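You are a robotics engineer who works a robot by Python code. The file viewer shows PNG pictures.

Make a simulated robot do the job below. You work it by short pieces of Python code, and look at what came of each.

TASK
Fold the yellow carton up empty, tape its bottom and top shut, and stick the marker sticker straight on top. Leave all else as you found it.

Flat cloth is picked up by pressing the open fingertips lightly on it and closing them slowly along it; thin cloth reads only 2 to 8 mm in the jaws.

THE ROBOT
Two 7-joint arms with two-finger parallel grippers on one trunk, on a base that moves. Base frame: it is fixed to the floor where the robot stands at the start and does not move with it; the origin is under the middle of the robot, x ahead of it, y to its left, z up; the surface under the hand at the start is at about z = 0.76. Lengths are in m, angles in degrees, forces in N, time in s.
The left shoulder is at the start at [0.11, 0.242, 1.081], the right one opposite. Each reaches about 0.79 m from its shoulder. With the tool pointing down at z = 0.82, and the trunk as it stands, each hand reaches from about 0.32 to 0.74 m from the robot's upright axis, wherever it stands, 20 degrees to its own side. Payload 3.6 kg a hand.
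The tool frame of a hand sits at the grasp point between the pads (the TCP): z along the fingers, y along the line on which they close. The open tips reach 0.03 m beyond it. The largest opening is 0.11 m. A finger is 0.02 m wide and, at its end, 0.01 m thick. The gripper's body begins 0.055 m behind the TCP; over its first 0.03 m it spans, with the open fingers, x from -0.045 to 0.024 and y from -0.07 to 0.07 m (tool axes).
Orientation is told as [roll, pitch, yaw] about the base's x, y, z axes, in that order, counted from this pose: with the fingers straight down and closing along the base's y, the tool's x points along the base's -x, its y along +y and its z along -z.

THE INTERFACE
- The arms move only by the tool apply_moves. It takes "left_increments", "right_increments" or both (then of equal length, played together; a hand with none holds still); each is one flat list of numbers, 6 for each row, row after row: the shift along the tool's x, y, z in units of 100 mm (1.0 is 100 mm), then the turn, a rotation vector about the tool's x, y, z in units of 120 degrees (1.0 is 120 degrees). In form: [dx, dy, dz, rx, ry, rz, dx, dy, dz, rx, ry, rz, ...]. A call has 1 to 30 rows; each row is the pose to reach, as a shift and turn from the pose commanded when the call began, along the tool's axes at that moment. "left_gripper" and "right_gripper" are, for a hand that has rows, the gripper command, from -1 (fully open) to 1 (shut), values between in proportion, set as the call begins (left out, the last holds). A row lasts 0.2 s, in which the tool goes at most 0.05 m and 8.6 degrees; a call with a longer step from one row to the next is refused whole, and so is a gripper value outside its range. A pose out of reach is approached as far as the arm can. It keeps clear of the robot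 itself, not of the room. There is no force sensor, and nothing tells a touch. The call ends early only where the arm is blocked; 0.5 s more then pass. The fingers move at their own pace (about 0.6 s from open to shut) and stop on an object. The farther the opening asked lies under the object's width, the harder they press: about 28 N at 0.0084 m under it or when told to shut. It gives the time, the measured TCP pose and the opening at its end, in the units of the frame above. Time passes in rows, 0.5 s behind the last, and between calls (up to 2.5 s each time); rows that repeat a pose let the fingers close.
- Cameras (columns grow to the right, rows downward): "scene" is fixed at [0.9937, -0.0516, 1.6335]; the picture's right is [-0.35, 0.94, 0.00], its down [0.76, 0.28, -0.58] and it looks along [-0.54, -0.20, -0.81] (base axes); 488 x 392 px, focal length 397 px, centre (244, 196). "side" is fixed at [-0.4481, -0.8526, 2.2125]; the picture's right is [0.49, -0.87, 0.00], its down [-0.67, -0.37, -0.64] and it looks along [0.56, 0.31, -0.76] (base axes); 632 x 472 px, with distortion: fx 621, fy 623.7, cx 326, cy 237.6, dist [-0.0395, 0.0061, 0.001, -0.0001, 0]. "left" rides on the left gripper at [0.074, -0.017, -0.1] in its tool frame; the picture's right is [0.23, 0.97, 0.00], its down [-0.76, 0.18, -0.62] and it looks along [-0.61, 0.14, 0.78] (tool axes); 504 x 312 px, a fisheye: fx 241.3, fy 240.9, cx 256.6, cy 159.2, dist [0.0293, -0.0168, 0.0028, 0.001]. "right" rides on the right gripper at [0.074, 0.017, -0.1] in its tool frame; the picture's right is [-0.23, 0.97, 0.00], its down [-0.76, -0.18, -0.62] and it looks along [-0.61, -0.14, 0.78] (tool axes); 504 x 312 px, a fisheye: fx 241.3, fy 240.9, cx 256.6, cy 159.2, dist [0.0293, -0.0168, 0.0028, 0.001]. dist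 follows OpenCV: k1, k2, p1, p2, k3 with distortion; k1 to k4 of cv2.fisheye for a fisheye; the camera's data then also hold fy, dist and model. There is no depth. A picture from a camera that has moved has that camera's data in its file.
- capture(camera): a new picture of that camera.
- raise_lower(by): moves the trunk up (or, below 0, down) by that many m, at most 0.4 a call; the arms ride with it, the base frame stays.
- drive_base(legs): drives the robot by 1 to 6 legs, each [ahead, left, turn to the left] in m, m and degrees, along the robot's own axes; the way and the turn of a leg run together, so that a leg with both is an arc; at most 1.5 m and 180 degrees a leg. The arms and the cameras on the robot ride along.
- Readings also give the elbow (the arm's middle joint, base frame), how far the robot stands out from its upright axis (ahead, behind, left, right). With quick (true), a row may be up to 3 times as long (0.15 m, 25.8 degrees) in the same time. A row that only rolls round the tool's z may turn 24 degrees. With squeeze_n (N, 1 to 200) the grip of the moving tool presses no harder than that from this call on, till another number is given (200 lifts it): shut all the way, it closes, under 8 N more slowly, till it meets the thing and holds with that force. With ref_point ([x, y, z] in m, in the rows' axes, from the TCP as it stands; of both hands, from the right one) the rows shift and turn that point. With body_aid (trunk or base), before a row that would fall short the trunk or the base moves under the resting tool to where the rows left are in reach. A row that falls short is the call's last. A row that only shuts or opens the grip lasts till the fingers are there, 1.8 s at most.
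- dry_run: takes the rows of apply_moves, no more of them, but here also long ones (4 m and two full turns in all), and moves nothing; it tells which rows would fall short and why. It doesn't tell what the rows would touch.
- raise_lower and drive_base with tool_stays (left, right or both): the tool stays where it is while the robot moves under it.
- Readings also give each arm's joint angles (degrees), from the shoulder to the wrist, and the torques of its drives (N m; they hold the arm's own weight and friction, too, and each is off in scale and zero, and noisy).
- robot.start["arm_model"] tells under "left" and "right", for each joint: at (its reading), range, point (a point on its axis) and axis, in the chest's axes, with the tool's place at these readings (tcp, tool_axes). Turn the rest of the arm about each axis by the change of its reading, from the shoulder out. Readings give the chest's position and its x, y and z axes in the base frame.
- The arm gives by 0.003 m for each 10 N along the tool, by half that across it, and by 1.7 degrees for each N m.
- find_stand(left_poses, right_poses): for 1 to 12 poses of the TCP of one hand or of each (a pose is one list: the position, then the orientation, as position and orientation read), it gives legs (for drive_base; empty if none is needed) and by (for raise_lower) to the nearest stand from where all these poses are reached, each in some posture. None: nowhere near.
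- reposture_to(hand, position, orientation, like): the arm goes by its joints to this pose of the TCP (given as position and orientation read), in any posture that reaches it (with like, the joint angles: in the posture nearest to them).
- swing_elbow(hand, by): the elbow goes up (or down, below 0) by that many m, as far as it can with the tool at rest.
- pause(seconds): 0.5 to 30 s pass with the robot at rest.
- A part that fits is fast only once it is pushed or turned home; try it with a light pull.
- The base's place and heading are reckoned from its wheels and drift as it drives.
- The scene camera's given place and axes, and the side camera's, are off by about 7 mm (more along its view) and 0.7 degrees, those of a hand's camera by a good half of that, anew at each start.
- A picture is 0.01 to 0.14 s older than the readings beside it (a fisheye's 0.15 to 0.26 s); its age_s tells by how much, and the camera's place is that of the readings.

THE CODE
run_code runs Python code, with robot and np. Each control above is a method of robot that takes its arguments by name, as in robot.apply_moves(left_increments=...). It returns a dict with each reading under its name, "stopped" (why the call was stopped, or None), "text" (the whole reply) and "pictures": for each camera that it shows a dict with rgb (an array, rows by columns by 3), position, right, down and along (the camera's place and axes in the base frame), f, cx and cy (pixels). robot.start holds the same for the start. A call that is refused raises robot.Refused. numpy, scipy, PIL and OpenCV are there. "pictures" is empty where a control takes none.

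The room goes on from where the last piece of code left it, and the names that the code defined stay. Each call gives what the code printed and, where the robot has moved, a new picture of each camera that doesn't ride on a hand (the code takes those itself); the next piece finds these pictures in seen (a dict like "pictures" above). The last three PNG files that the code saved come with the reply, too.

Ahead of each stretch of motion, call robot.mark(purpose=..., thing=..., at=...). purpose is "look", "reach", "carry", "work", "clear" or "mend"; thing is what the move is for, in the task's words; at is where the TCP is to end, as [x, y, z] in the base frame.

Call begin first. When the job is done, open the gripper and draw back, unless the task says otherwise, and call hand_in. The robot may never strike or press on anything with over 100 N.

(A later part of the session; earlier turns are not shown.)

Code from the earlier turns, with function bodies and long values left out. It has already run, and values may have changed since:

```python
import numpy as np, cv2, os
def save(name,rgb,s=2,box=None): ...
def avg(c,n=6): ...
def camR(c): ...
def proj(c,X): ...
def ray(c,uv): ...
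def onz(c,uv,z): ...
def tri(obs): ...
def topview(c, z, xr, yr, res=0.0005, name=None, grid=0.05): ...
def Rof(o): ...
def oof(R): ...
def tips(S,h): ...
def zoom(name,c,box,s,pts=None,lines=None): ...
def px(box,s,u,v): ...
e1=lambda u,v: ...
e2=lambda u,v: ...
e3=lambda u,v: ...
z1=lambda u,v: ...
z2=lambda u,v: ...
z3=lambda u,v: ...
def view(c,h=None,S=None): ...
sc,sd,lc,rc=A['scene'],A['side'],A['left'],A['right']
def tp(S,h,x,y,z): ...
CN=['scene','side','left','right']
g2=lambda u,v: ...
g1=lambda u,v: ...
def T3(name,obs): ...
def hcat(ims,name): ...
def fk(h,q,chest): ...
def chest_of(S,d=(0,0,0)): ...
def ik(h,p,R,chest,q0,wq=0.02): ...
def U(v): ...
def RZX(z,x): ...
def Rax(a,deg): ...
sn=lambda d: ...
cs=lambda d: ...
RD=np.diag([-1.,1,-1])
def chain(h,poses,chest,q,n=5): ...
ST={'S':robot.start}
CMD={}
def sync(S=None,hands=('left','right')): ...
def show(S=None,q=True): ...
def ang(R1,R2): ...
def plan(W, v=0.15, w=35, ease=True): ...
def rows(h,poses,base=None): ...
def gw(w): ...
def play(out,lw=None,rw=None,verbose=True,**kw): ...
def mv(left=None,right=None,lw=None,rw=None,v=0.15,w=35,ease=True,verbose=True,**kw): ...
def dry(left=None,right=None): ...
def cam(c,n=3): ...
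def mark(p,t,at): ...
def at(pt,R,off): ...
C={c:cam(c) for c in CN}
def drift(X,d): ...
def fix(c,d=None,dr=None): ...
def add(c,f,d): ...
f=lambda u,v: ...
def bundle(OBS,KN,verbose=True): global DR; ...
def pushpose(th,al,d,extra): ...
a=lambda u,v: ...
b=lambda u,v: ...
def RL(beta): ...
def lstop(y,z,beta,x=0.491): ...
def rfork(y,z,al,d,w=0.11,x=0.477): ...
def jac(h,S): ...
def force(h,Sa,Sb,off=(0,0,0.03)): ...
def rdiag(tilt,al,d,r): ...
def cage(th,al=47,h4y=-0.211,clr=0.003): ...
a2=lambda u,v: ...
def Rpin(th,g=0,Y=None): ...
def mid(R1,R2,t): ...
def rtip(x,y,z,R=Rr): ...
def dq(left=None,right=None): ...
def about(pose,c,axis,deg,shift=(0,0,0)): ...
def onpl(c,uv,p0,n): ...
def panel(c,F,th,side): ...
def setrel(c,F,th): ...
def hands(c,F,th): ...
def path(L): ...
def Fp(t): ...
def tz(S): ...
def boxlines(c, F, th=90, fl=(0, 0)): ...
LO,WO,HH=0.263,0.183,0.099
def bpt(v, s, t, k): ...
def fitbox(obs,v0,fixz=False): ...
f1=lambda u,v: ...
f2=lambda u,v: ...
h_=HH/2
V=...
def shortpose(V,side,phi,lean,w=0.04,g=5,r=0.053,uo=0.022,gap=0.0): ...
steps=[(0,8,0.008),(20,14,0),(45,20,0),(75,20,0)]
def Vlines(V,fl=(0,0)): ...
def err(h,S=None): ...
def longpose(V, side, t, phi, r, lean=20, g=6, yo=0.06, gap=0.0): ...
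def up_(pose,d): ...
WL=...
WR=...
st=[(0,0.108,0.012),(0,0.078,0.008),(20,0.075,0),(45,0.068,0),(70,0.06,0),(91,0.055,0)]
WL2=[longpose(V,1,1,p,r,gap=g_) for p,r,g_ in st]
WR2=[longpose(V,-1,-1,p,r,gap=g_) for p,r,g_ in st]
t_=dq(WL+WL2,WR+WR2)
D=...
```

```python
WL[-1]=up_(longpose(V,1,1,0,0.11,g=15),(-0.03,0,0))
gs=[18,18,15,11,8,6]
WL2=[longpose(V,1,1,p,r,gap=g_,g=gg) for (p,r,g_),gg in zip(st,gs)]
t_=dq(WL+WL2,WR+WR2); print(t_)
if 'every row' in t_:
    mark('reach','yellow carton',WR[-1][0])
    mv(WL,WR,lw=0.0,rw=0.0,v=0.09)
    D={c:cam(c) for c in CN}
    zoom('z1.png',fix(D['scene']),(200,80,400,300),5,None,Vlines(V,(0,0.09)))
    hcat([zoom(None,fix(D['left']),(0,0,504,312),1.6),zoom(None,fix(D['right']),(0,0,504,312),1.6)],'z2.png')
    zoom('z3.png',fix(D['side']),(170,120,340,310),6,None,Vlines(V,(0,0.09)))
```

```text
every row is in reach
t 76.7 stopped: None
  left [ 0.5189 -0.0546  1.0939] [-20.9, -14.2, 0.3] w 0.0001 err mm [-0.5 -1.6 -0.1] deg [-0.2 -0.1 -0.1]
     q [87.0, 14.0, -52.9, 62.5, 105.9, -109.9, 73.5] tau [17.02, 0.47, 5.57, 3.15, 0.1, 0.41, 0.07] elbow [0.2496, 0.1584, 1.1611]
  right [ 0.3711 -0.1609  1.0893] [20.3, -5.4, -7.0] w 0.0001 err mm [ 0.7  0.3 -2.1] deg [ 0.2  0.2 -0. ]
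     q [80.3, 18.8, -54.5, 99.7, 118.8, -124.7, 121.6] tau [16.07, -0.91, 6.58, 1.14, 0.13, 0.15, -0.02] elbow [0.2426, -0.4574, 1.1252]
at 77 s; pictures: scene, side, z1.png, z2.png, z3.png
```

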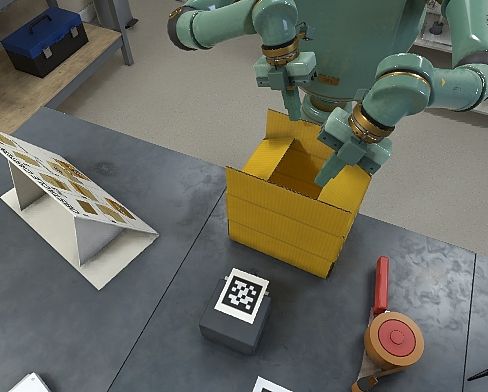

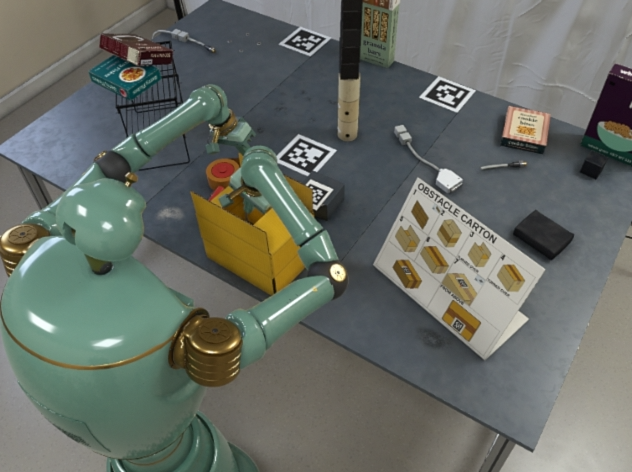

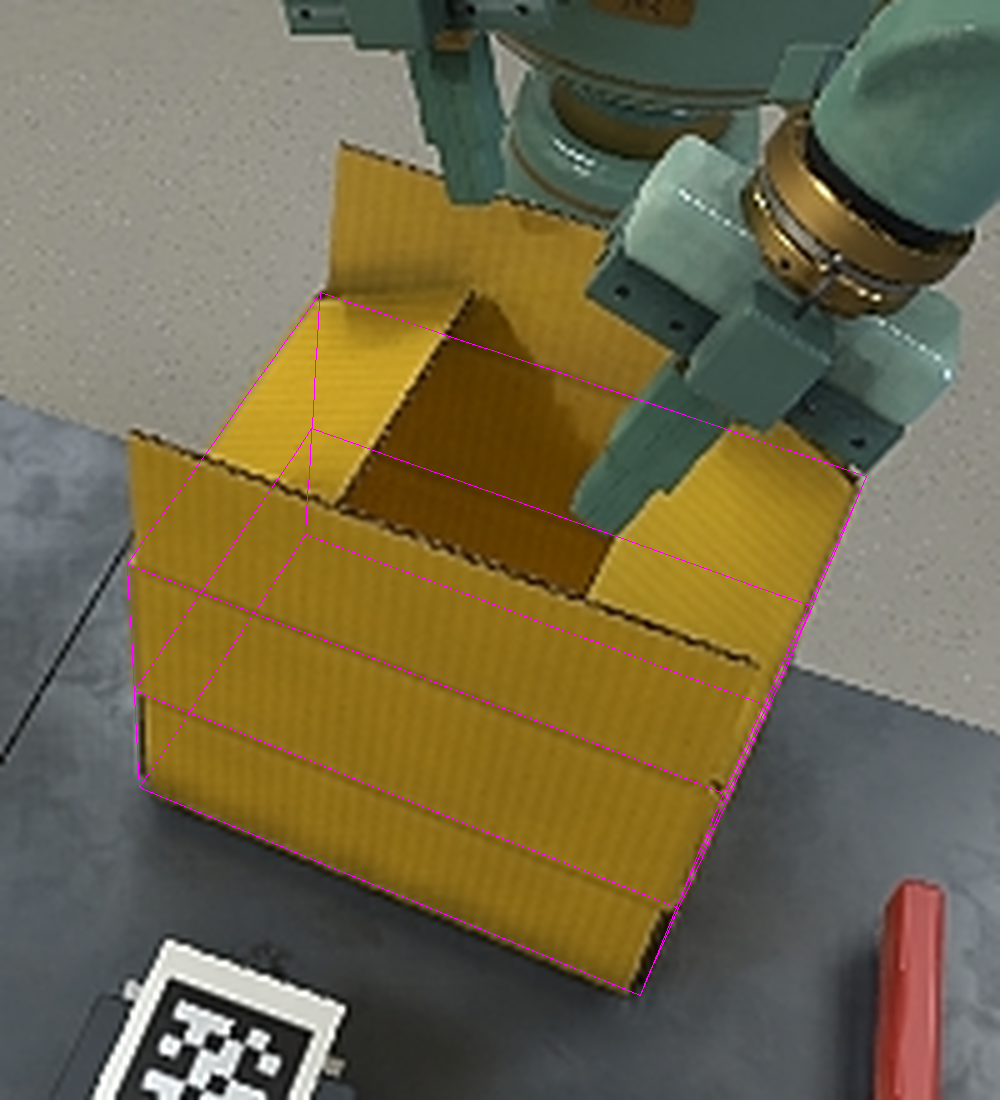

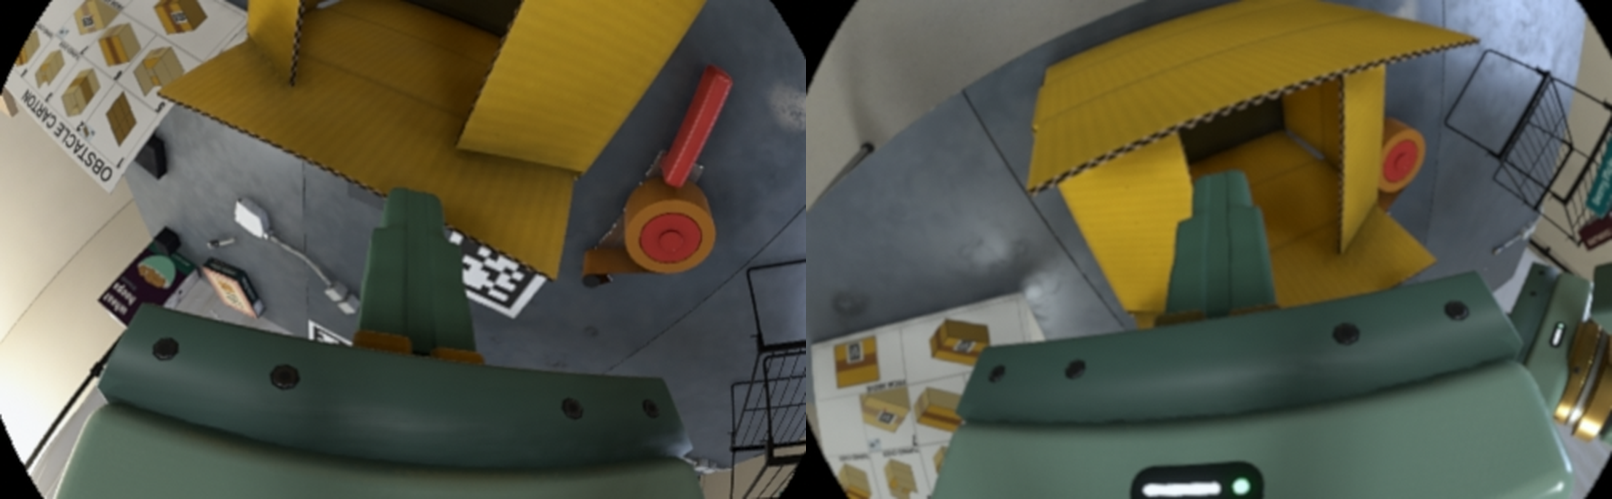

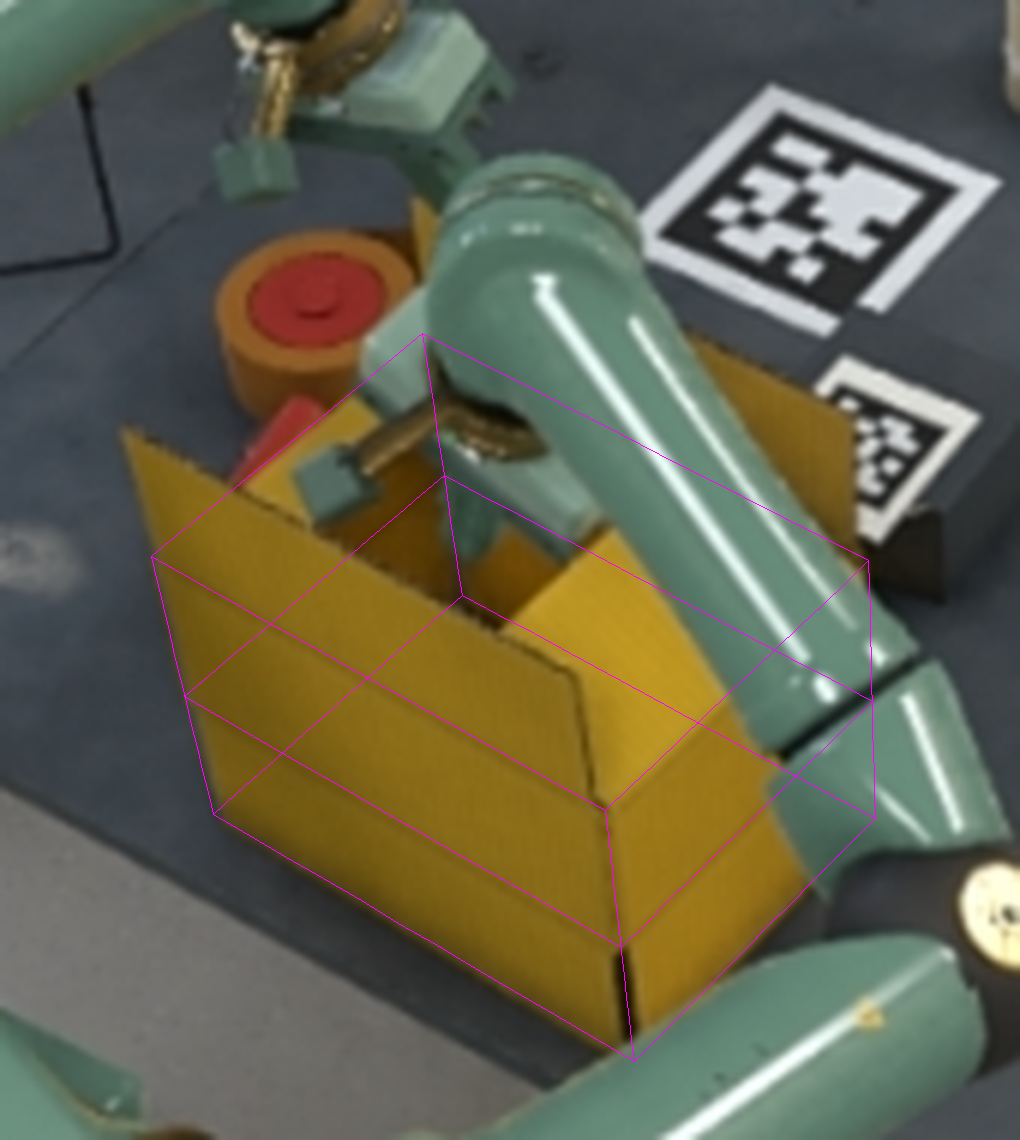

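```python
Rb=Rax([0,0,1],V[3])
pc=onpl(fix(sc),f1(472,292),bpt(V,-1,-1,h_)+0.006*Rb[:,0],Rb[:,0]); d_=pc-bpt(V,-1,-1,h_); print('right short flap',np.degrees(np.arctan2(d_@Rb[:,1],d_[2])),np.linalg.norm(d_))
def shortp2(V,side,phi,lean,g=2,r=0.062,uo=0.022,gap=0.0):
    Rb=Rax([0,0,1],V[3]); Rz=Rax([0,0,1],V[3]-(90-V[4])*0.6); up=np.array([0,0,1.])
    hinge=np.array(V[:3])+side*0.130*Rb[:,1]+uo*Rz[:,0]+np.array([0,0,HH/2-0.002])
    inw=-side*Rz[:,1]; d=cs(phi)*up+sn(phi)*inw; no=-cs(phi)*inw+sn(phi)*up
    R=Rz@Rax([1,0,0],-side*lean)@Rax([0,1,0],-g)@RD
    return at(hinge+r*d+(0.002+gap)*no,R,[0,side*0.008,0.03]),R
st3=[(45,18,0.022,0.075,6),(60,16,0.002,0.066,4),(90,13,0,0.062,2),(120,8,0,0.062,1),(140,3,0,0.062,0),(157,0,0,0.062,0)]
WL=[shortp2(V,1,p,l,g,r,gap=gp) for p,l,gp,r,g in st3]; WR=[shortp2(V,-1,p,l,g,r,gap=gp) for p,l,gp,r,g in st3]
WR[0]=up_(WR[0],(-0.03,0,0.012)); WL[0]=up_(WL[0],(0.01,0,0.012))
t_=dq(WL,WR); print(t_)
if 'every row' in t_:
    mark('work','yellow carton',WR[-1][0])
    mv(WL,WR,v=[0.10,0.08,0.07,0.07,0.05,0.04])
    D={c:cam(c) for c in CN}
    zoom('z1.png',fix(D['scene']),(200,80,400,300),5,None,Vlines(V,(0,0.09)))
    hcat([zoom(None,fix(D['left']),(0,0,504,312),1.6),zoom(None,fix(D['right']),(0,0,504,312),1.6)],'z2.png')
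    zoom('z3.png',fix(D['side']),(170,120,340,310),6,None,Vlines(V,(0,0.09)))
```

```text
right short flap 62.675669707181974 0.08426322901114705
every row is in reach
t 80.8 stopped: None
  left [ 0.479  -0.0171  0.9226] [-0.4, 0.1, -7.1] w 0.0001 err mm [-0.3 -2.1 -0.7] deg [-0.4  0.1 -0.2]
     q [76.4, 11.6, -63.9, 57.0, 100.6, -117.3, 71.0] tau [17.77, 1.52, 5.04, 1.68, -0.7, -0.52, 0.03] elbow [0.2373, 0.1452, 1.1013]
  right [ 0.4644 -0.205   0.923 ] [0.5, -0.1, -6.6] w 0.0001 err mm [-0.9  1.4 -0.3] deg [ 0.5 -0.2  0.3]
     q [72.3, 5.9, -57.1, 59.3, 95.9, -123.6, 92.7] tau [17.76, 0.58, 4.59, 2.47, -0.44, -0.68, -0.01] elbow [0.2345, -0.3845, 1.0811]
at 81 s; pictures: scene, side, z1.png, z2.png, z3.png
```

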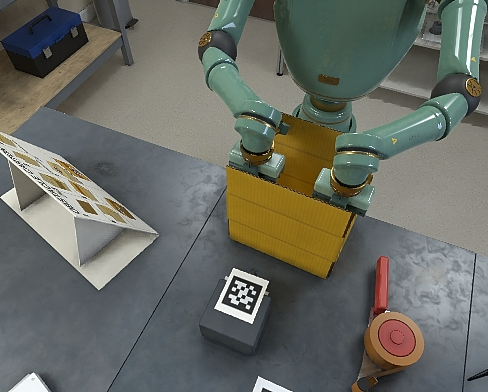

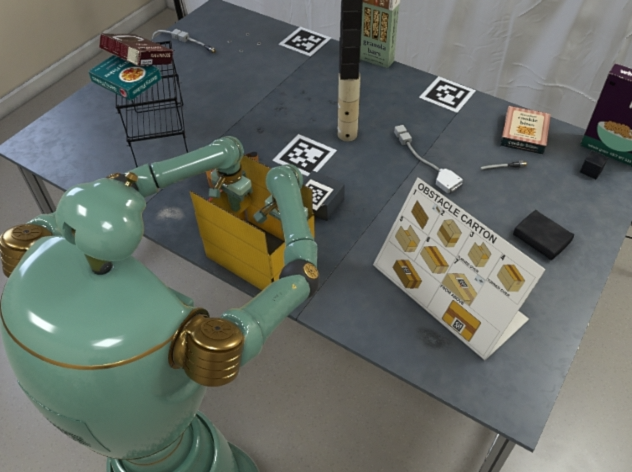

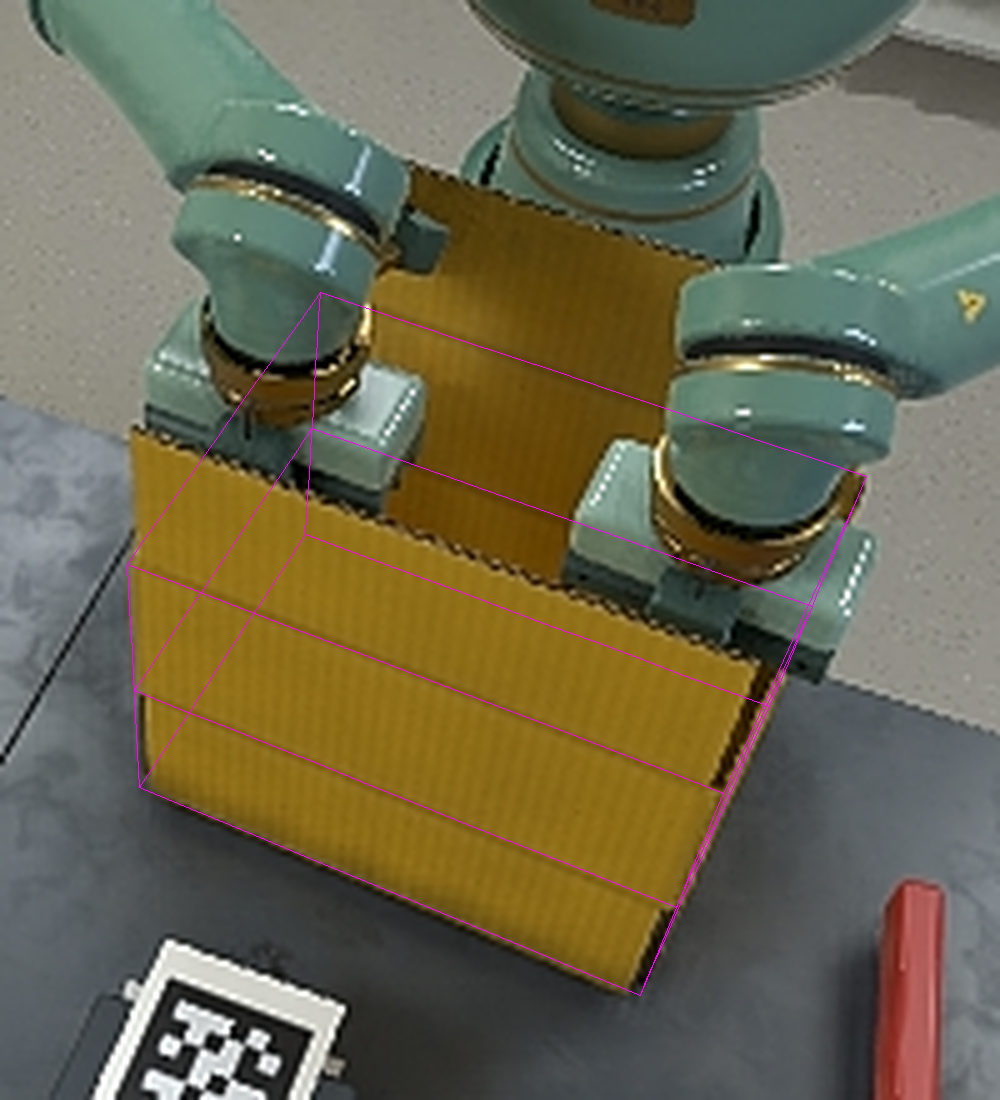

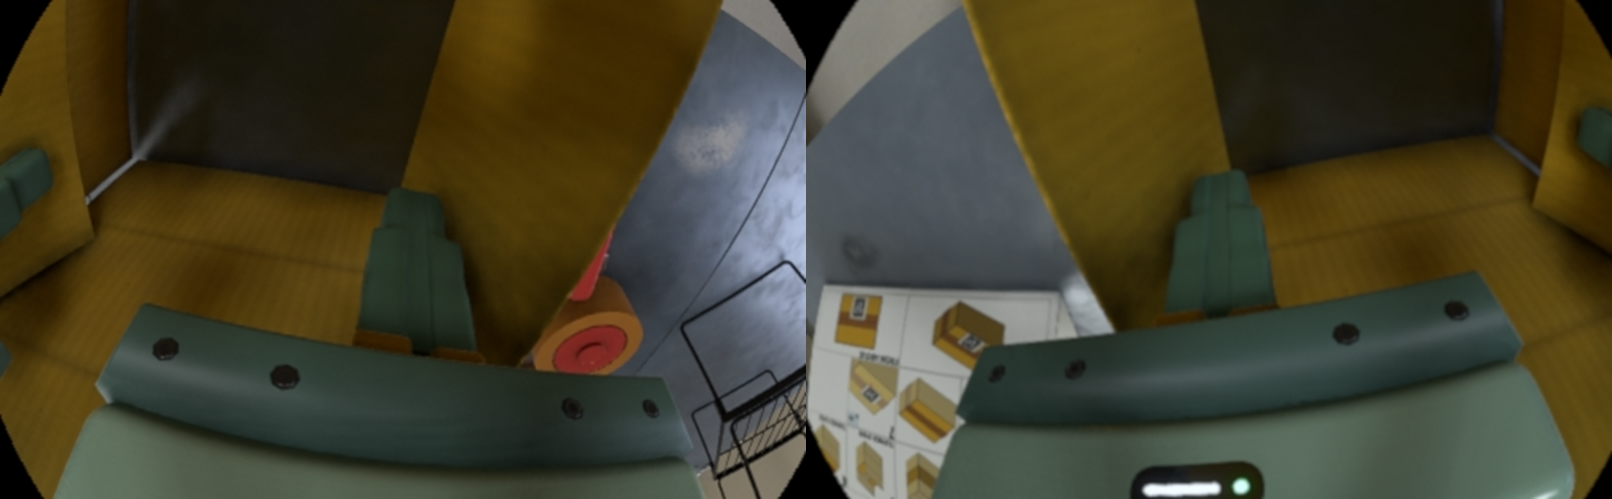

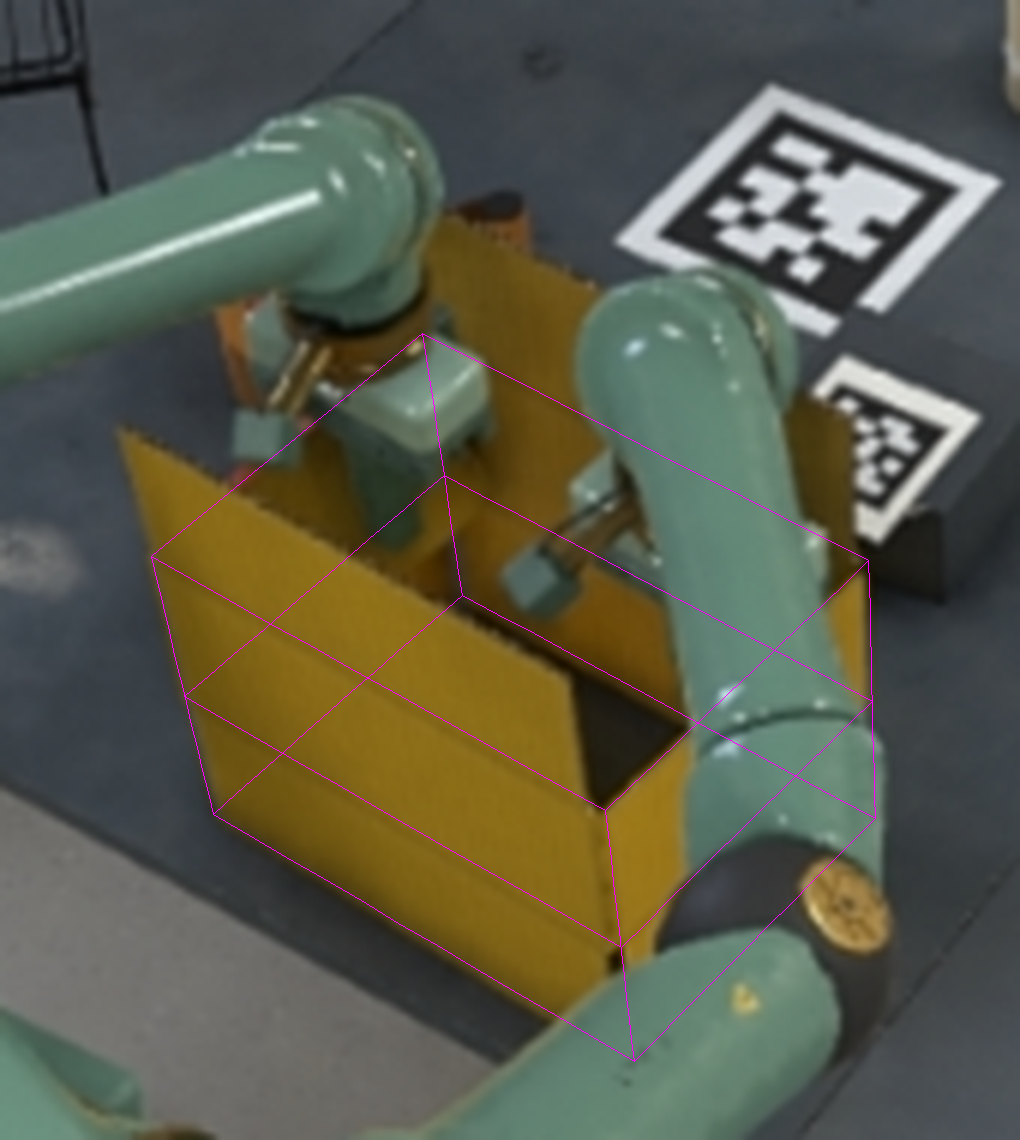

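```python
st3=[(135,3,0.003,0.062,0),(105,9,0.003,0.062,2),(65,16,0.003,0.064,5)]
WL=[shortp2(V,1,p,l,g,r,gap=gp) for p,l,gp,r,g in st3]; WR=[shortp2(V,-1,p,l,g,r,gap=gp) for p,l,gp,r,g in st3]
mark('clear','yellow carton',WR[-1][0])
mv(WL,WR,v=0.08,verbose=False)
D={c:cam(c) for c in CN}
zoom('z1.png',fix(D['scene']),(200,80,400,300),5,None,Vlines(V,(0,0.09)))
hcat([zoom(None,fix(D['left']),(0,0,504,312),1.6),zoom(None,fix(D['right']),(0,0,504,312),1.6)],'z2.png')
zoom('z3.png',fix(D['side']),(170,120,340,310),6,None,Vlines(V,(0,0.09)))
```

```text
at 83 s; pictures: scene, side, z1.png, z2.png, z3.png
```

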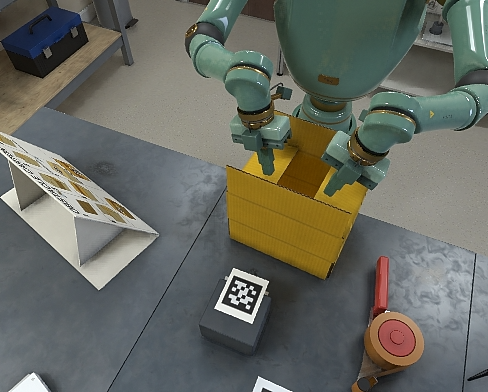

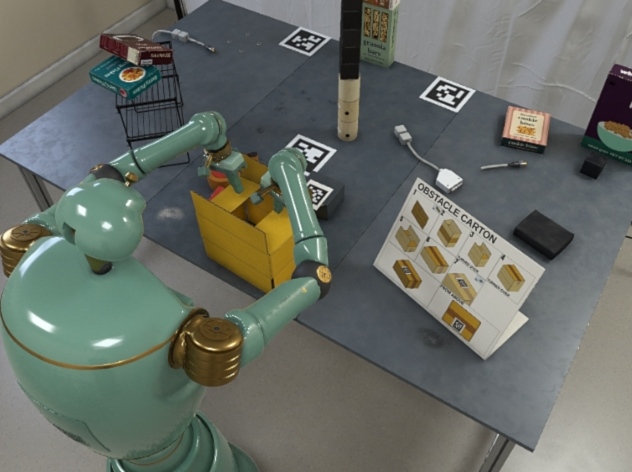

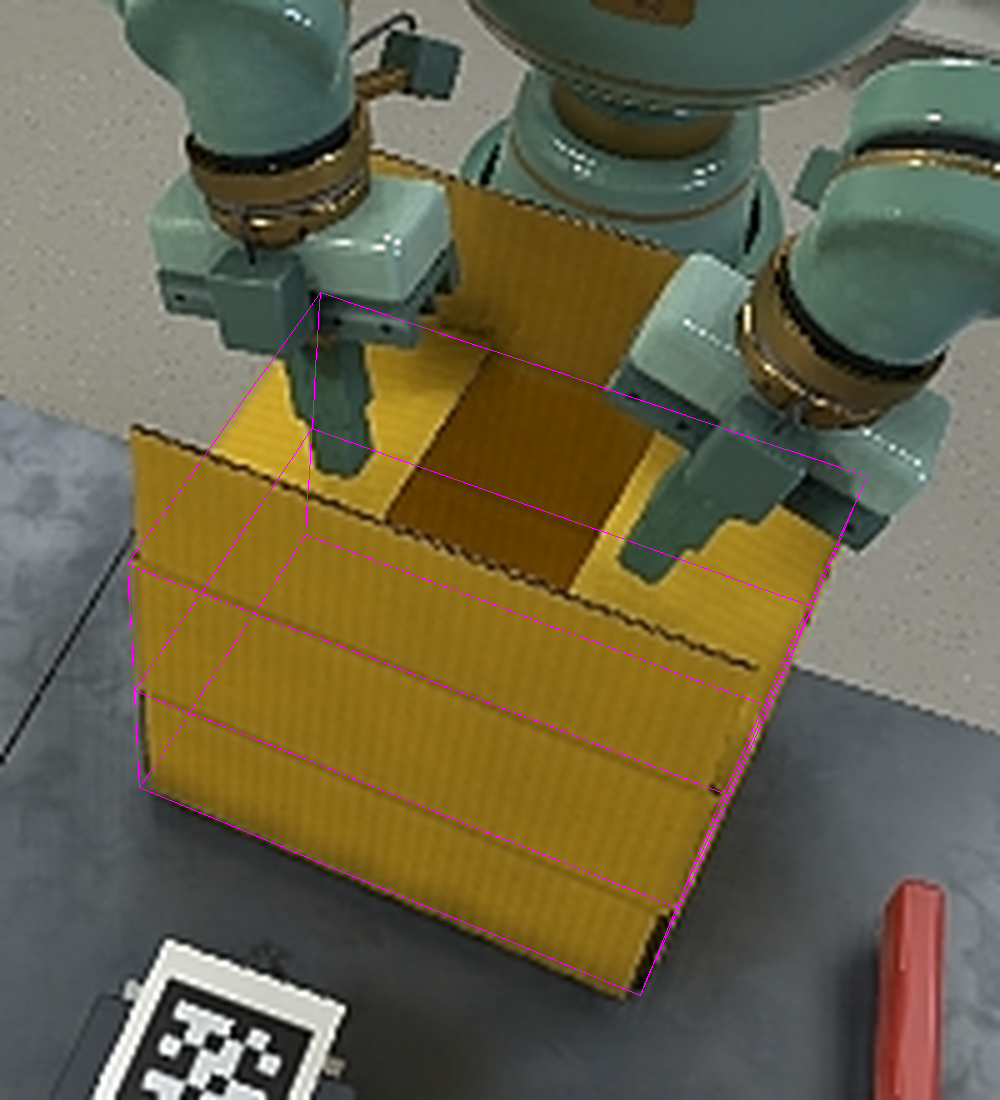

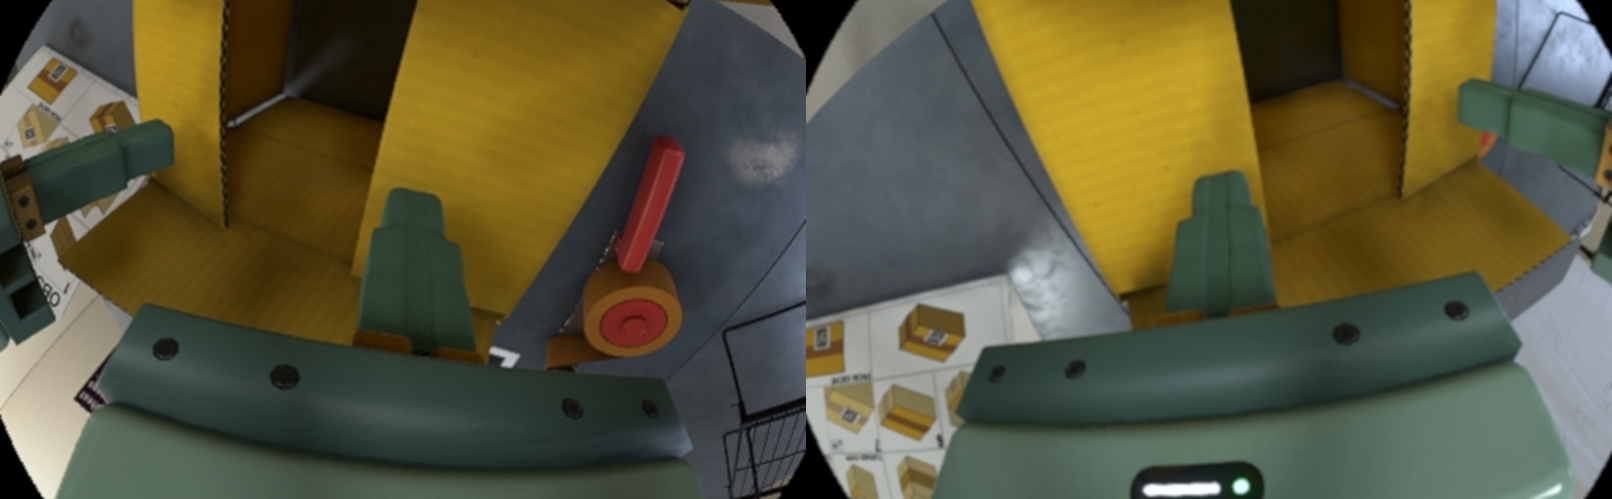

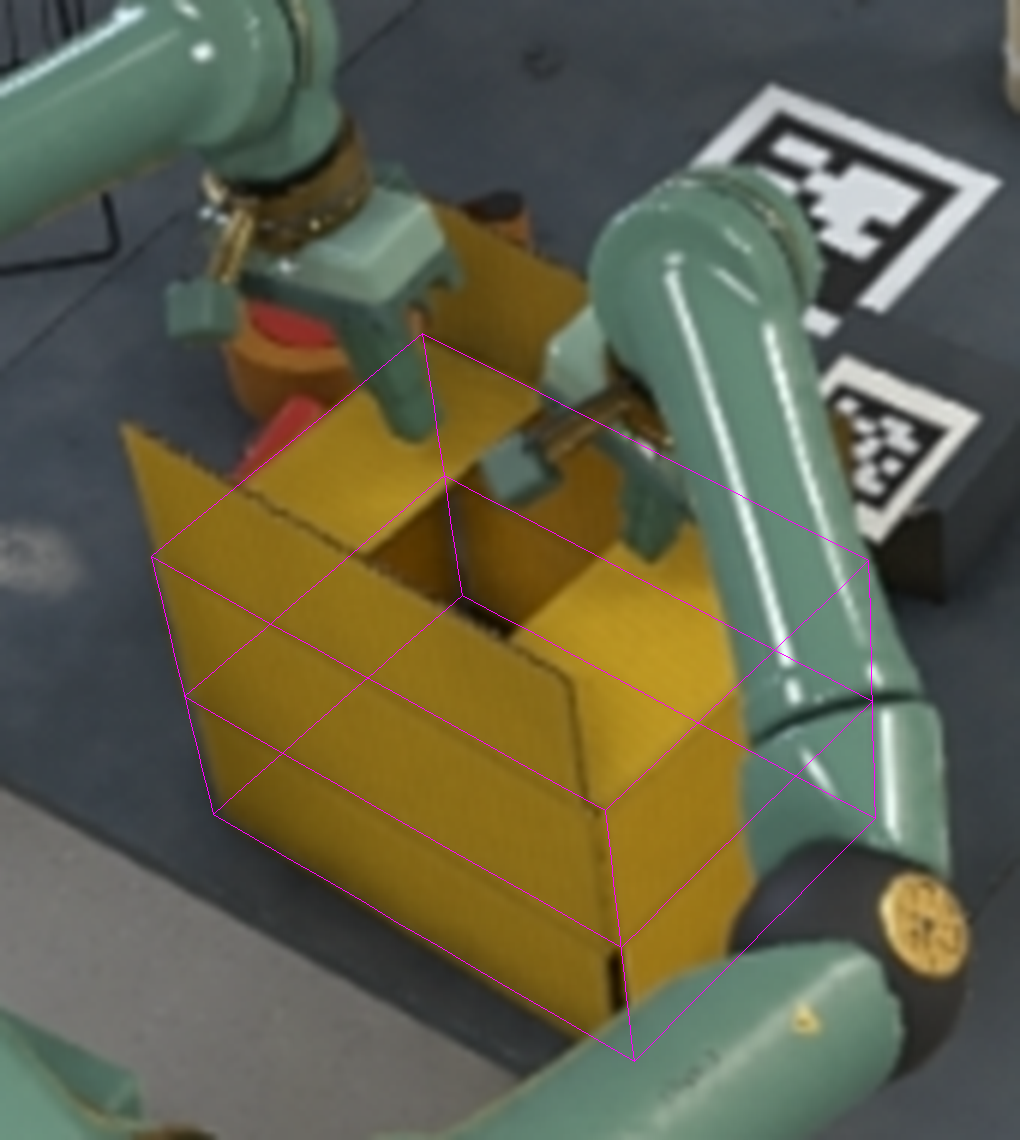

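```python
G={}
G['hub']=T3('hub',[(sc,g2(617,778)),(sd,g1(382,392)),(lc,e3(1345,1080))])
G['roller']=T3('roller',[(sc,g2(350,1150)),(sd,g1(630,273))])
G['blade']=T3('blade',[(sc,g2(460,1135)),(sd,g1(572,277))])
ims=[topview(fix(c),0.804,(0.44,0.64),(0.08,0.18),0.00025,None,0.02) for c in (sc,sd,C['left'],D['left'])]
hcat(ims,'g.png')
ims=[topview(fix(c),0.8165,(0.70,0.80),(0.08,0.18),0.00015,None,0.01) for c in (sc,sd)]
hcat(ims,'g2.png')
```

```text
hub [0.6557 0.1664 0.8202] [[0.4, -0.2], [0.4, -0.4], [0.1, -0.7]]
roller [0.7644 0.1195 0.8168] [[0.5, -0.1], [0.2, 0.1]]
blade [0.7523 0.1423 0.8148] [[-0.4, 0.0], [-0.2, -0.1]]
at 83 s; pictures: g.png, g2.png
```

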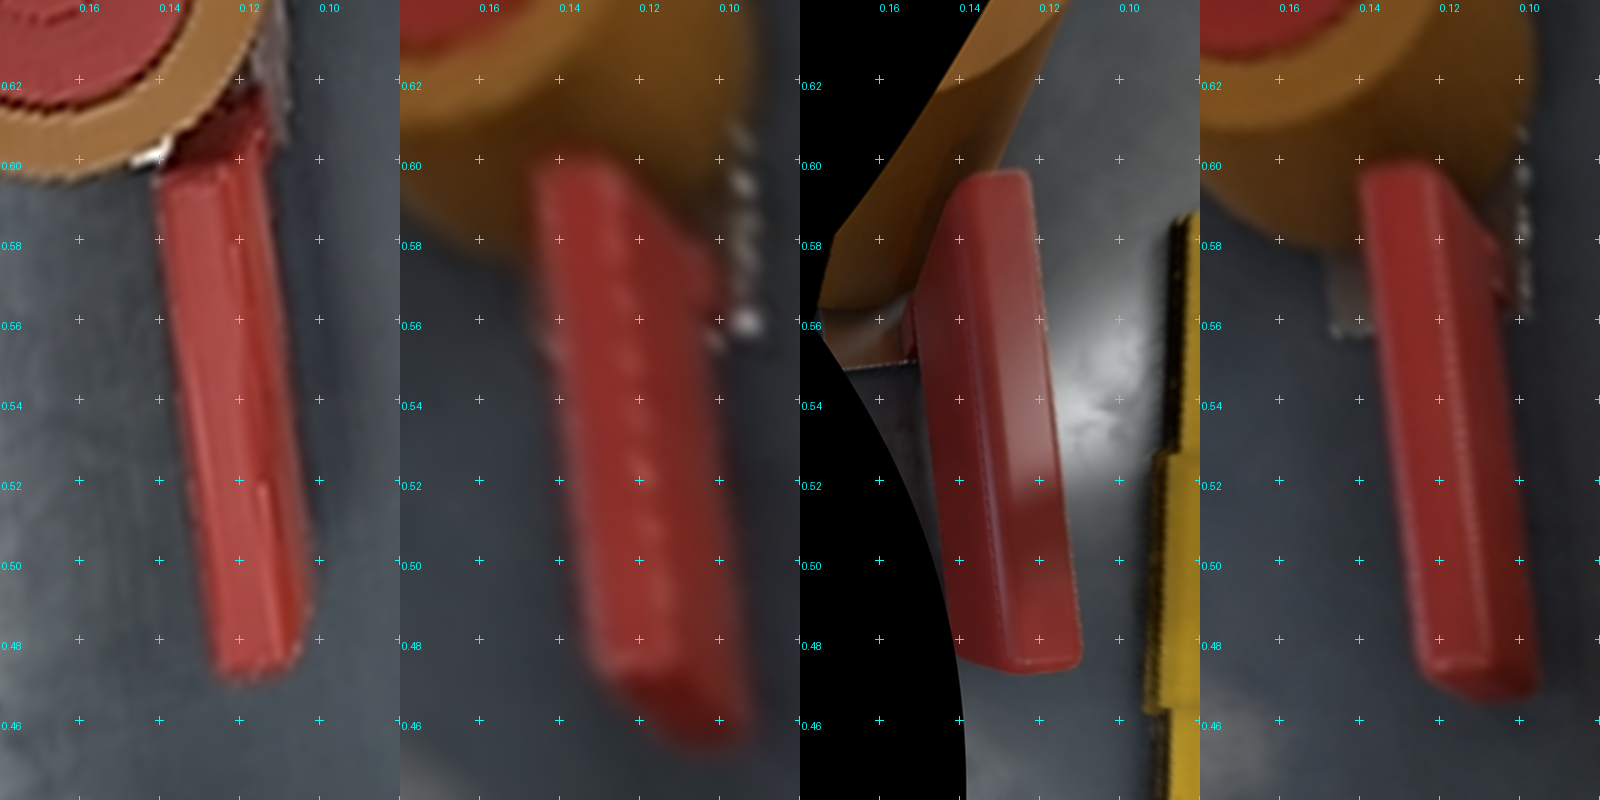

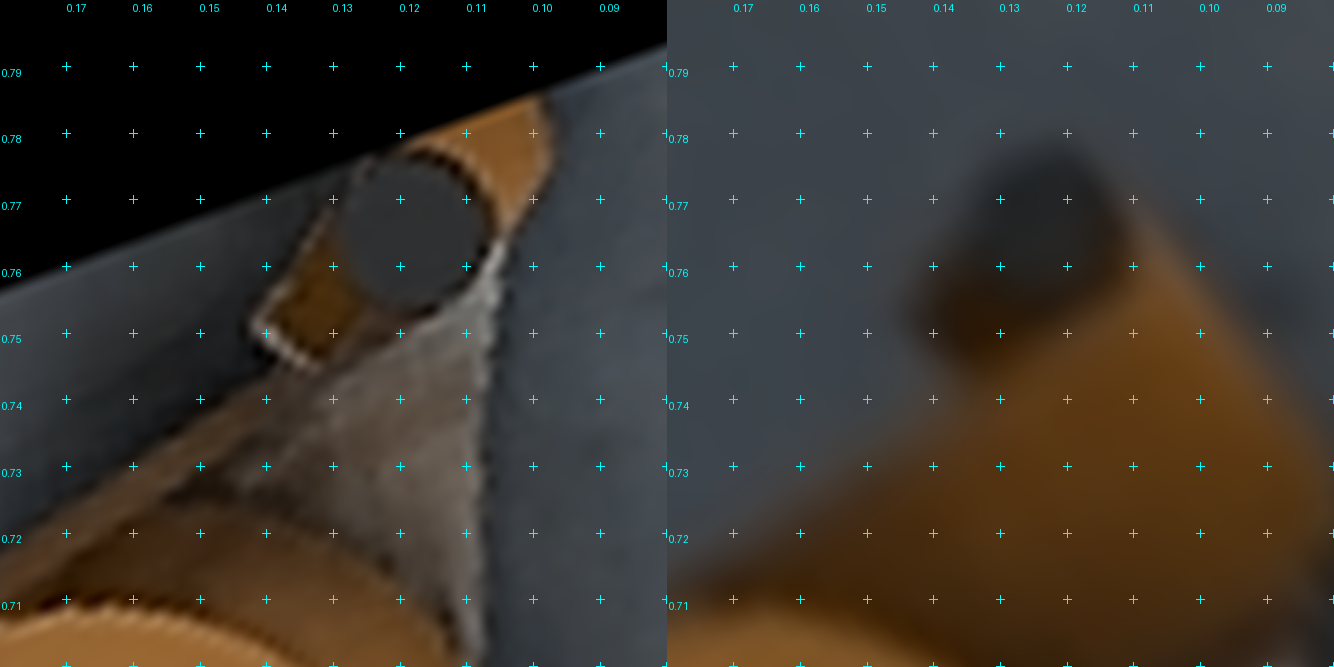

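```python
def gunframe(ang_,org):
    hd=-np.array([cs(ang_),sn(ang_),0]); rs=np.array([-sn(ang_),cs(ang_),0]); return np.array(org,float),np.stack([hd,rs,[0,0,-1.]],1)
GH=gunframe(6.4,(0.7645,0.1190,0.7905))   # columns: handle dir, roll side, plate side
TILT=40
zt=np.array([-sn(TILT),0,cs(TILT)]); xt=np.array([cs(TILT),0,sn(TILT)])
GREL=(np.array([0.198,0.031,-0.0015]),RZX(zt,xt))
def gun2hand(g): return g[0]+g[1]@GREL[0],g[1]@GREL[1]
def gunwork(V,s,k,el,xo=0.0):
    Rb=Rax([0,0,1],V[3]); e_=Rb[:,1]; up=np.array([0,0,1.])
    hd=cs(el)*e_+sn(el)*up; rs=-sn(el)*e_+cs(el)*up
    return np.array(V[:3])+s*e_+k*up+xo*Rb[:,0],np.stack([hd,rs,Rb[:,0]],1)
def holdpose(V,s,xo,az,pitch,dz=0.0):
    Rb=Rax([0,0,1],V[3]); z=Rb@np.array([cs(az)*cs(pitch),sn(az)*cs(pitch),-sn(pitch)]); R=RZX(z,[0,0,1])
    c=np.array(V[:3])+s*Rb[:,1]+xo*Rb[:,0]+np.array([0,0,HH/2+0.002+dz])
    return at(c,R,[-0.01,0,0.03]),R
S=ST['S']; pf,Rf_=gun2hand(GH); print(pf,oof(Rf_))
for dy in (-0.07,-0.11):
    ch=chest_of(S,(0,dy,0))
    for sg in (1,-1):
        print('dy',dy,'dir',sg)
        ps,Rs_=gun2hand(gunwork(V,-0.145,0.01,92))
        L=[('fetch',pf,Rf_),('lift',pf+[-0.06,0,0.2],Rf_@Rax([0,0,1],sg*40)),('r2',[0.47,0.05,1.15],Rf_@Rax([0,0,1],sg*110)),('over',[0.45,-0.1,1.24],Rs_),('start',ps,Rs_),('mid',*gun2hand(gunwork(V,0,0.064,92))),('end',*gun2hand(gunwork(V,0.145,0.0,50)))]
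        chain('left',L,ch,np.array(S['left_joint angles']),n=4)
    p,R=holdpose(V,0.03,0,30,35)
    for sg in (1,-1):
        chain('right',[('a',[0.36,-0.3,1.1],CMD['right'][1]@Rax([0,0,1],sg*90)),('hold',p,R)],ch,np.array(S['right_joint angles']),n=6)
```

```text
[0.56427842 0.12773596 0.792     ] [ 3.97569335e-16 -4.00000000e+01  6.40000000e+00]
dy -0.07 dir 1
left fetch [ 58.  28. -59.  49.  48. -45.  46.] 0.0 0.0 elbow [0.17 0.16 1.03]
left lift [ 70.  52. -62.  94.  68. -81.  30.] 0.0 0.0 elbow [0.14 0.26 1.11]
left r2 [  93.   46.  -65.  104.   92. -110.  -19.] 0.0 0.0 elbow [0.18 0.24 1.19]
left over [ 103.   28.  -66.  104.   93. -117.  -80.] 0.0 0.0 elbow [0.23 0.16 1.24]
left start [  94.   -1.  -81.   89.   74. -114.  -65.] 0.0 0.0 elbow [0.25 0.   1.19]
left mid [  97.   23.  -73.  107.   82. -114.  -73.] 0.0 0.0 elbow [0.24 0.13 1.2 ]
left end [  60.   69.  -48.   98.  104.  -45. -136.] 0.0 0.0 elbow [0.06 0.32 1.13]
dy -0.07 dir -1
left fetch [ 58.  28. -59.  49.  48. -45.  46.] 0.0 0.0 elbow [0.17 0.16 1.03]
left lift [ 59.  46. -44.  94.  65. -89. 106.] 0.0 0.0 elbow [0.13 0.25 1.07]
left r2 [  62.   -8.    7.  104.   54. -158.  172.] 0.0 0.0 elbow [ 0.21 -0.    1.04]
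left over [  52.  -23.    2.  116.   23. -104.  172.] 48.2 36.0 elbow [ 0.16 -0.09  1.01]
left start [ 27. -23. -21. 108.  16. -67. 172.] 49.9 42.4 elbow [ 0.06 -0.1   0.94]
left mid [ 36. -23.  -6. 118.  21. -90. 172.] 42.6 34.7 elbow [ 0.11 -0.09  0.96]
left end [129.  -5. 136.  98. -35. -94. 125.] 0.0 0.0 elbow [0.22 0.03 1.34]
right a [ 139.   28. -128.  105.  141.  -60.  172.] 0.0 0.0 elbow [ 0.18 -0.57  1.37]
right hold [ 119.  -12. -147.   93.  164.   47.  148.] 11.9 16.8 elbow [ 0.24 -0.37  1.29]
right a [  76.   24.  -46.  105.  133. -144.   43.] 0.0 0.0 elbow [ 0.23 -0.56  1.11]
right hold [ 74.   3. -83.  88.  40. -80. -91.] 0.0 0.0 elbow [ 0.24 -0.44  1.08]
dy -0.11 dir 1
left fetch [ 58.  30. -57.  45.  53. -42.  36.] 0.0 0.0 elbow [0.17 0.13 1.03]
left lift [ 68.  55. -59.  92.  70. -76.  23.] 0.0 0.0 elbow [0.12 0.24 1.11]
left r2 [  90.   51.  -63.  103.   92. -107.  -25.] 0.0 0.0 elbow [0.16 0.22 1.19]
left over [ 101.   34.  -64.  107.   93. -116.  -85.] 0.0 0.0 elbow [0.21 0.15 1.23]
left start [  93.    6.  -79.   97.   75. -115.  -65.] 0.0 0.0 elbow [0.26 0.   1.18]
left mid [  95.   30.  -71.  111.   82. -112.  -77.] 0.0 0.0 elbow [0.23 0.13 1.19]
left end [  57.   70.  -44.   93.  113.  -47. -147.] 0.0 0.0 elbow [0.05 0.28 1.13]
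dy -0.11 dir -1
left fetch [ 58.  30. -57.  45.  53. -42.  36.] 0.0 0.0 elbow [0.17 0.13 1.03]
left lift [ 58.  50. -43.  92.  67. -84. 100.] 0.0 0.0 elbow [0.12 0.22 1.08]
left r2 [  62.   -2.    9.  103.   61. -159.  172.] 0.0 0.0 elbow [ 0.21 -0.01  1.04]
left over [  55.  -23.    7.  116.   24. -110.  172.] 46.1 32.2 elbow [ 0.18 -0.12  1.03]
left start [ 26. -23. -18. 112.  16. -72. 172.] 46.1 39.2 elbow [ 0.06 -0.14  0.94]
left mid [ 38. -23.  -1. 120.  22. -96. 172.] 39.8 31.6 elbow [ 0.12 -0.13  0.97]
left end [  98.  -13.   96.   93.   19. -137.  172.] 0.0 0.0 elbow [ 0.25 -0.05  1.2 ]
right a [ 140.   20. -129.  102.  144.  -57.  172.] 0.0 0.0 elbow [ 0.18 -0.57  1.39]
right hold [ 118.  -17. -147.   86.  164.   41.  154.] 13.0 19.5 elbow [ 0.23 -0.38  1.28]
right a [  78.   18.  -48.  102.  130. -143.   45.] 0.0 0.0 elbow [ 0.24 -0.56  1.11]
right hold [ 78.  -4. -87.  80.  41. -77. -88.] 0.0 0.0 elbow [ 0.24 -0.44  1.09]
at 83 s; pictures: none, as the robot has not moved
```

```python
def caps(h,q,ch):
    p,R,P_=fk(h,q,ch); z=R[:,2]; x=R[:,0]; y=R[:,1]
    return [('upper',P_[1],P_[3],0.05),('fore',P_[3],P_[5],0.042),('wrist',P_[5],p-0.11*z,0.045),('body',p-0.08*z-0.04*y,p-0.08*z+0.04*y,0.036),('fing',p-0.05*z,p+0.02*z,0.02),('cam',p-0.13*z+0.03*x,p-0.11*z+0.08*x,0.022)]
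def segd(a,b,c,d):
    t=np.linspace(0,1,15)[:,None]; A_=a+(b-a)*t; B_=c+(d-c)*t
    return np.min(np.linalg.norm(A_[:,None]-B_[None],axis=2))
def armgap(ql,qr,ch):
    return sorted((round(segd(a,b,c,d)-r1-r2,3),n1,n2) for n1,a,b,r1 in caps('left',ql,ch) for n2,c,d,r2 in caps('right',qr,ch))[:3]
ch=chest_of(S)
ps,Rs_=gun2hand(gunwork(V,-0.145,0.01,92))
L=[('fetch',pf,Rf_),('lift',pf+[-0.06,0,0.2],Rf_@Rax([0,0,1],40)),('r2',[0.47,0.05,1.15],Rf_@Rax([0,0,1],110)),('over',[0.45,-0.1,1.24],Rs_),('start',ps,Rs_)]
ql=chain('left',L,ch,np.array(S['left_joint angles']),n=4)
p,R=holdpose(V,0.03,0,30,35)
qr=chain('right',[('a',[0.36,-0.3,1.1],CMD['right'][1]@Rax([0,0,1],-90)),('hold',p,R)],ch,np.array(S['right_joint angles']),n=6)
print(armgap(ql,qr,ch))
chain('left',[('mid',*gun2hand(gunwork(V,0,0.064,92))),('end',*gun2hand(gunwork(V,0.145,0.0,50)))],ch,ql)
```

```text
left fetch [ 59.  23. -63.  52.  41. -51.  59.] 0.0 0.0 elbow [0.18 0.21 1.02]
left lift [ 72.  44. -66.  96.  66. -88.  41.] 0.0 0.0 elbow [0.17 0.3  1.11]
left r2 [  96.   37.  -70.  102.   93. -114.   -8.] 0.0 0.0 elbow [0.21 0.27 1.2 ]
left over [ 105.   16.  -69.   97.   92. -119.  -75.] 0.0 0.0 elbow [0.25 0.17 1.25]
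left start [  96.  -14.  -83.   72.   72. -108.  -68.] 0.0 0.0 elbow [0.24 0.   1.2 ]
right a [  73.   34.  -40.  108.  138. -146.   38.] 0.0 0.0 elbow [ 0.2  -0.54  1.11]
right hold [ 66.  14. -74. 100.  39. -82. -99.] 0.0 0.0 elbow [ 0.22 -0.43  1.04]
[(np.float64(0.044), 'fore', 'wrist'), (np.float64(0.047), 'fore', 'fore'), (np.float64(0.053), 'wrist', 'fore')]
left mid [  99.   11.  -77.   98.   82. -115.  -69.] 0.0 0.0 elbow [0.25 0.14 1.22]
left end [  66.   64.  -55.  106.   86.  -44. -116.] 0.0 0.0 elbow [0.08 0.38 1.13]
at 83 s; pictures: none, as the robot has not moved
```

```python
sync()
def Rhold(V,az=30,pitch=35):
    Rb=Rax([0,0,1],V[3]); return RZX(Rb@np.array([cs(az)*cs(pitch),sn(az)*cs(pitch),-sn(pitch)]),[0,0,1])
def bxyz(V,X_,S_,Z_):
    Rb=Rax([0,0,1],V[3]); return np.array(V[:3])+X_*Rb[:,0]+S_*Rb[:,1]+np.array([0,0,HH/2+Z_])
def rtipat(V,X_,Z_,cx,S_=-0.009,az=30,pitch=35,w=0.08):
    R=Rhold(V,az,pitch); return at(bxyz(V,X_,S_,Z_),R,[cx,w/2+0.005,0.03]),R
def nearpose(V,phi,r,cx,gap=0.0): return rtipat(V,-0.090+r*sn(phi)-(0.004+gap)*cs(phi),r*cs(phi)+(0.002+gap)*sn(phi),cx)
pr,Rr=CMD['right']; Rh=Rhold(V)
Rturn=Rr@Rax([0,0,1],-60)
R2=mid(Rr@Rax([0,0,1],-125),Rh@Rax([0,0,1],55),0.5)
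pre=nearpose(V,0,0.076,0.01,0.014)
WR=[(pr+np.array([-0.01,0,0.05]),Rr@Rax([0,0,1],-12)),(np.array([0.40,-0.17,1.105]),Rturn),(np.array([0.33,-0.13,1.105]),R2),(pre[0]+np.array([-0.005,-0.005,0.012]),Rh@Rax([0,0,1],8)),pre]
pl,Rl=CMD['left']
lp=lambda p,r,gg,gap=0:longpose(V,1,1,p,r,gap=gap,g=gg,yo=0.10)
WL=[(pl+np.array([0.005,0.005,0.05]),Rl),up_(lp(0,0.112,12),(-0.04,0,0)),up_(lp(0,0.112,16),(-0.005,0,0)),lp(0,0.104,18,0.012),lp(0,0.078,18,0.009)]
WL2=[lp(22,0.075,15),lp(50,0.068,11),lp(75,0.06,8),lp(90,0.055,6),lp(90,0.055,6)]
WR2=[nearpose(V,18,0.076,0.01),nearpose(V,45,0.066,-0.01),nearpose(V,63,0.079,-0.01),rtipat(V,0.004,0.021,-0.01),rtipat(V,0.0225,0.001,-0.01)]
t_=dq(WL+WL2,WR+WR2); print(t_); print(pre[0],WR2[-1][0])
```

```text
right hand would fall short: row 4, 5, 6, 7, 8, 9, 10 (row 4: the arm would meet the robot's body; short by 0.022 m and 80.0 degrees; another posture of the arm reaches the last pose; with body_aid the robot looks for a place from which the rows are in reach)
[ 0.29552982 -0.0799298   1.03660348] [ 0.43594181 -0.08619556  0.97798653]
at 83 s; pictures: scene, side
```

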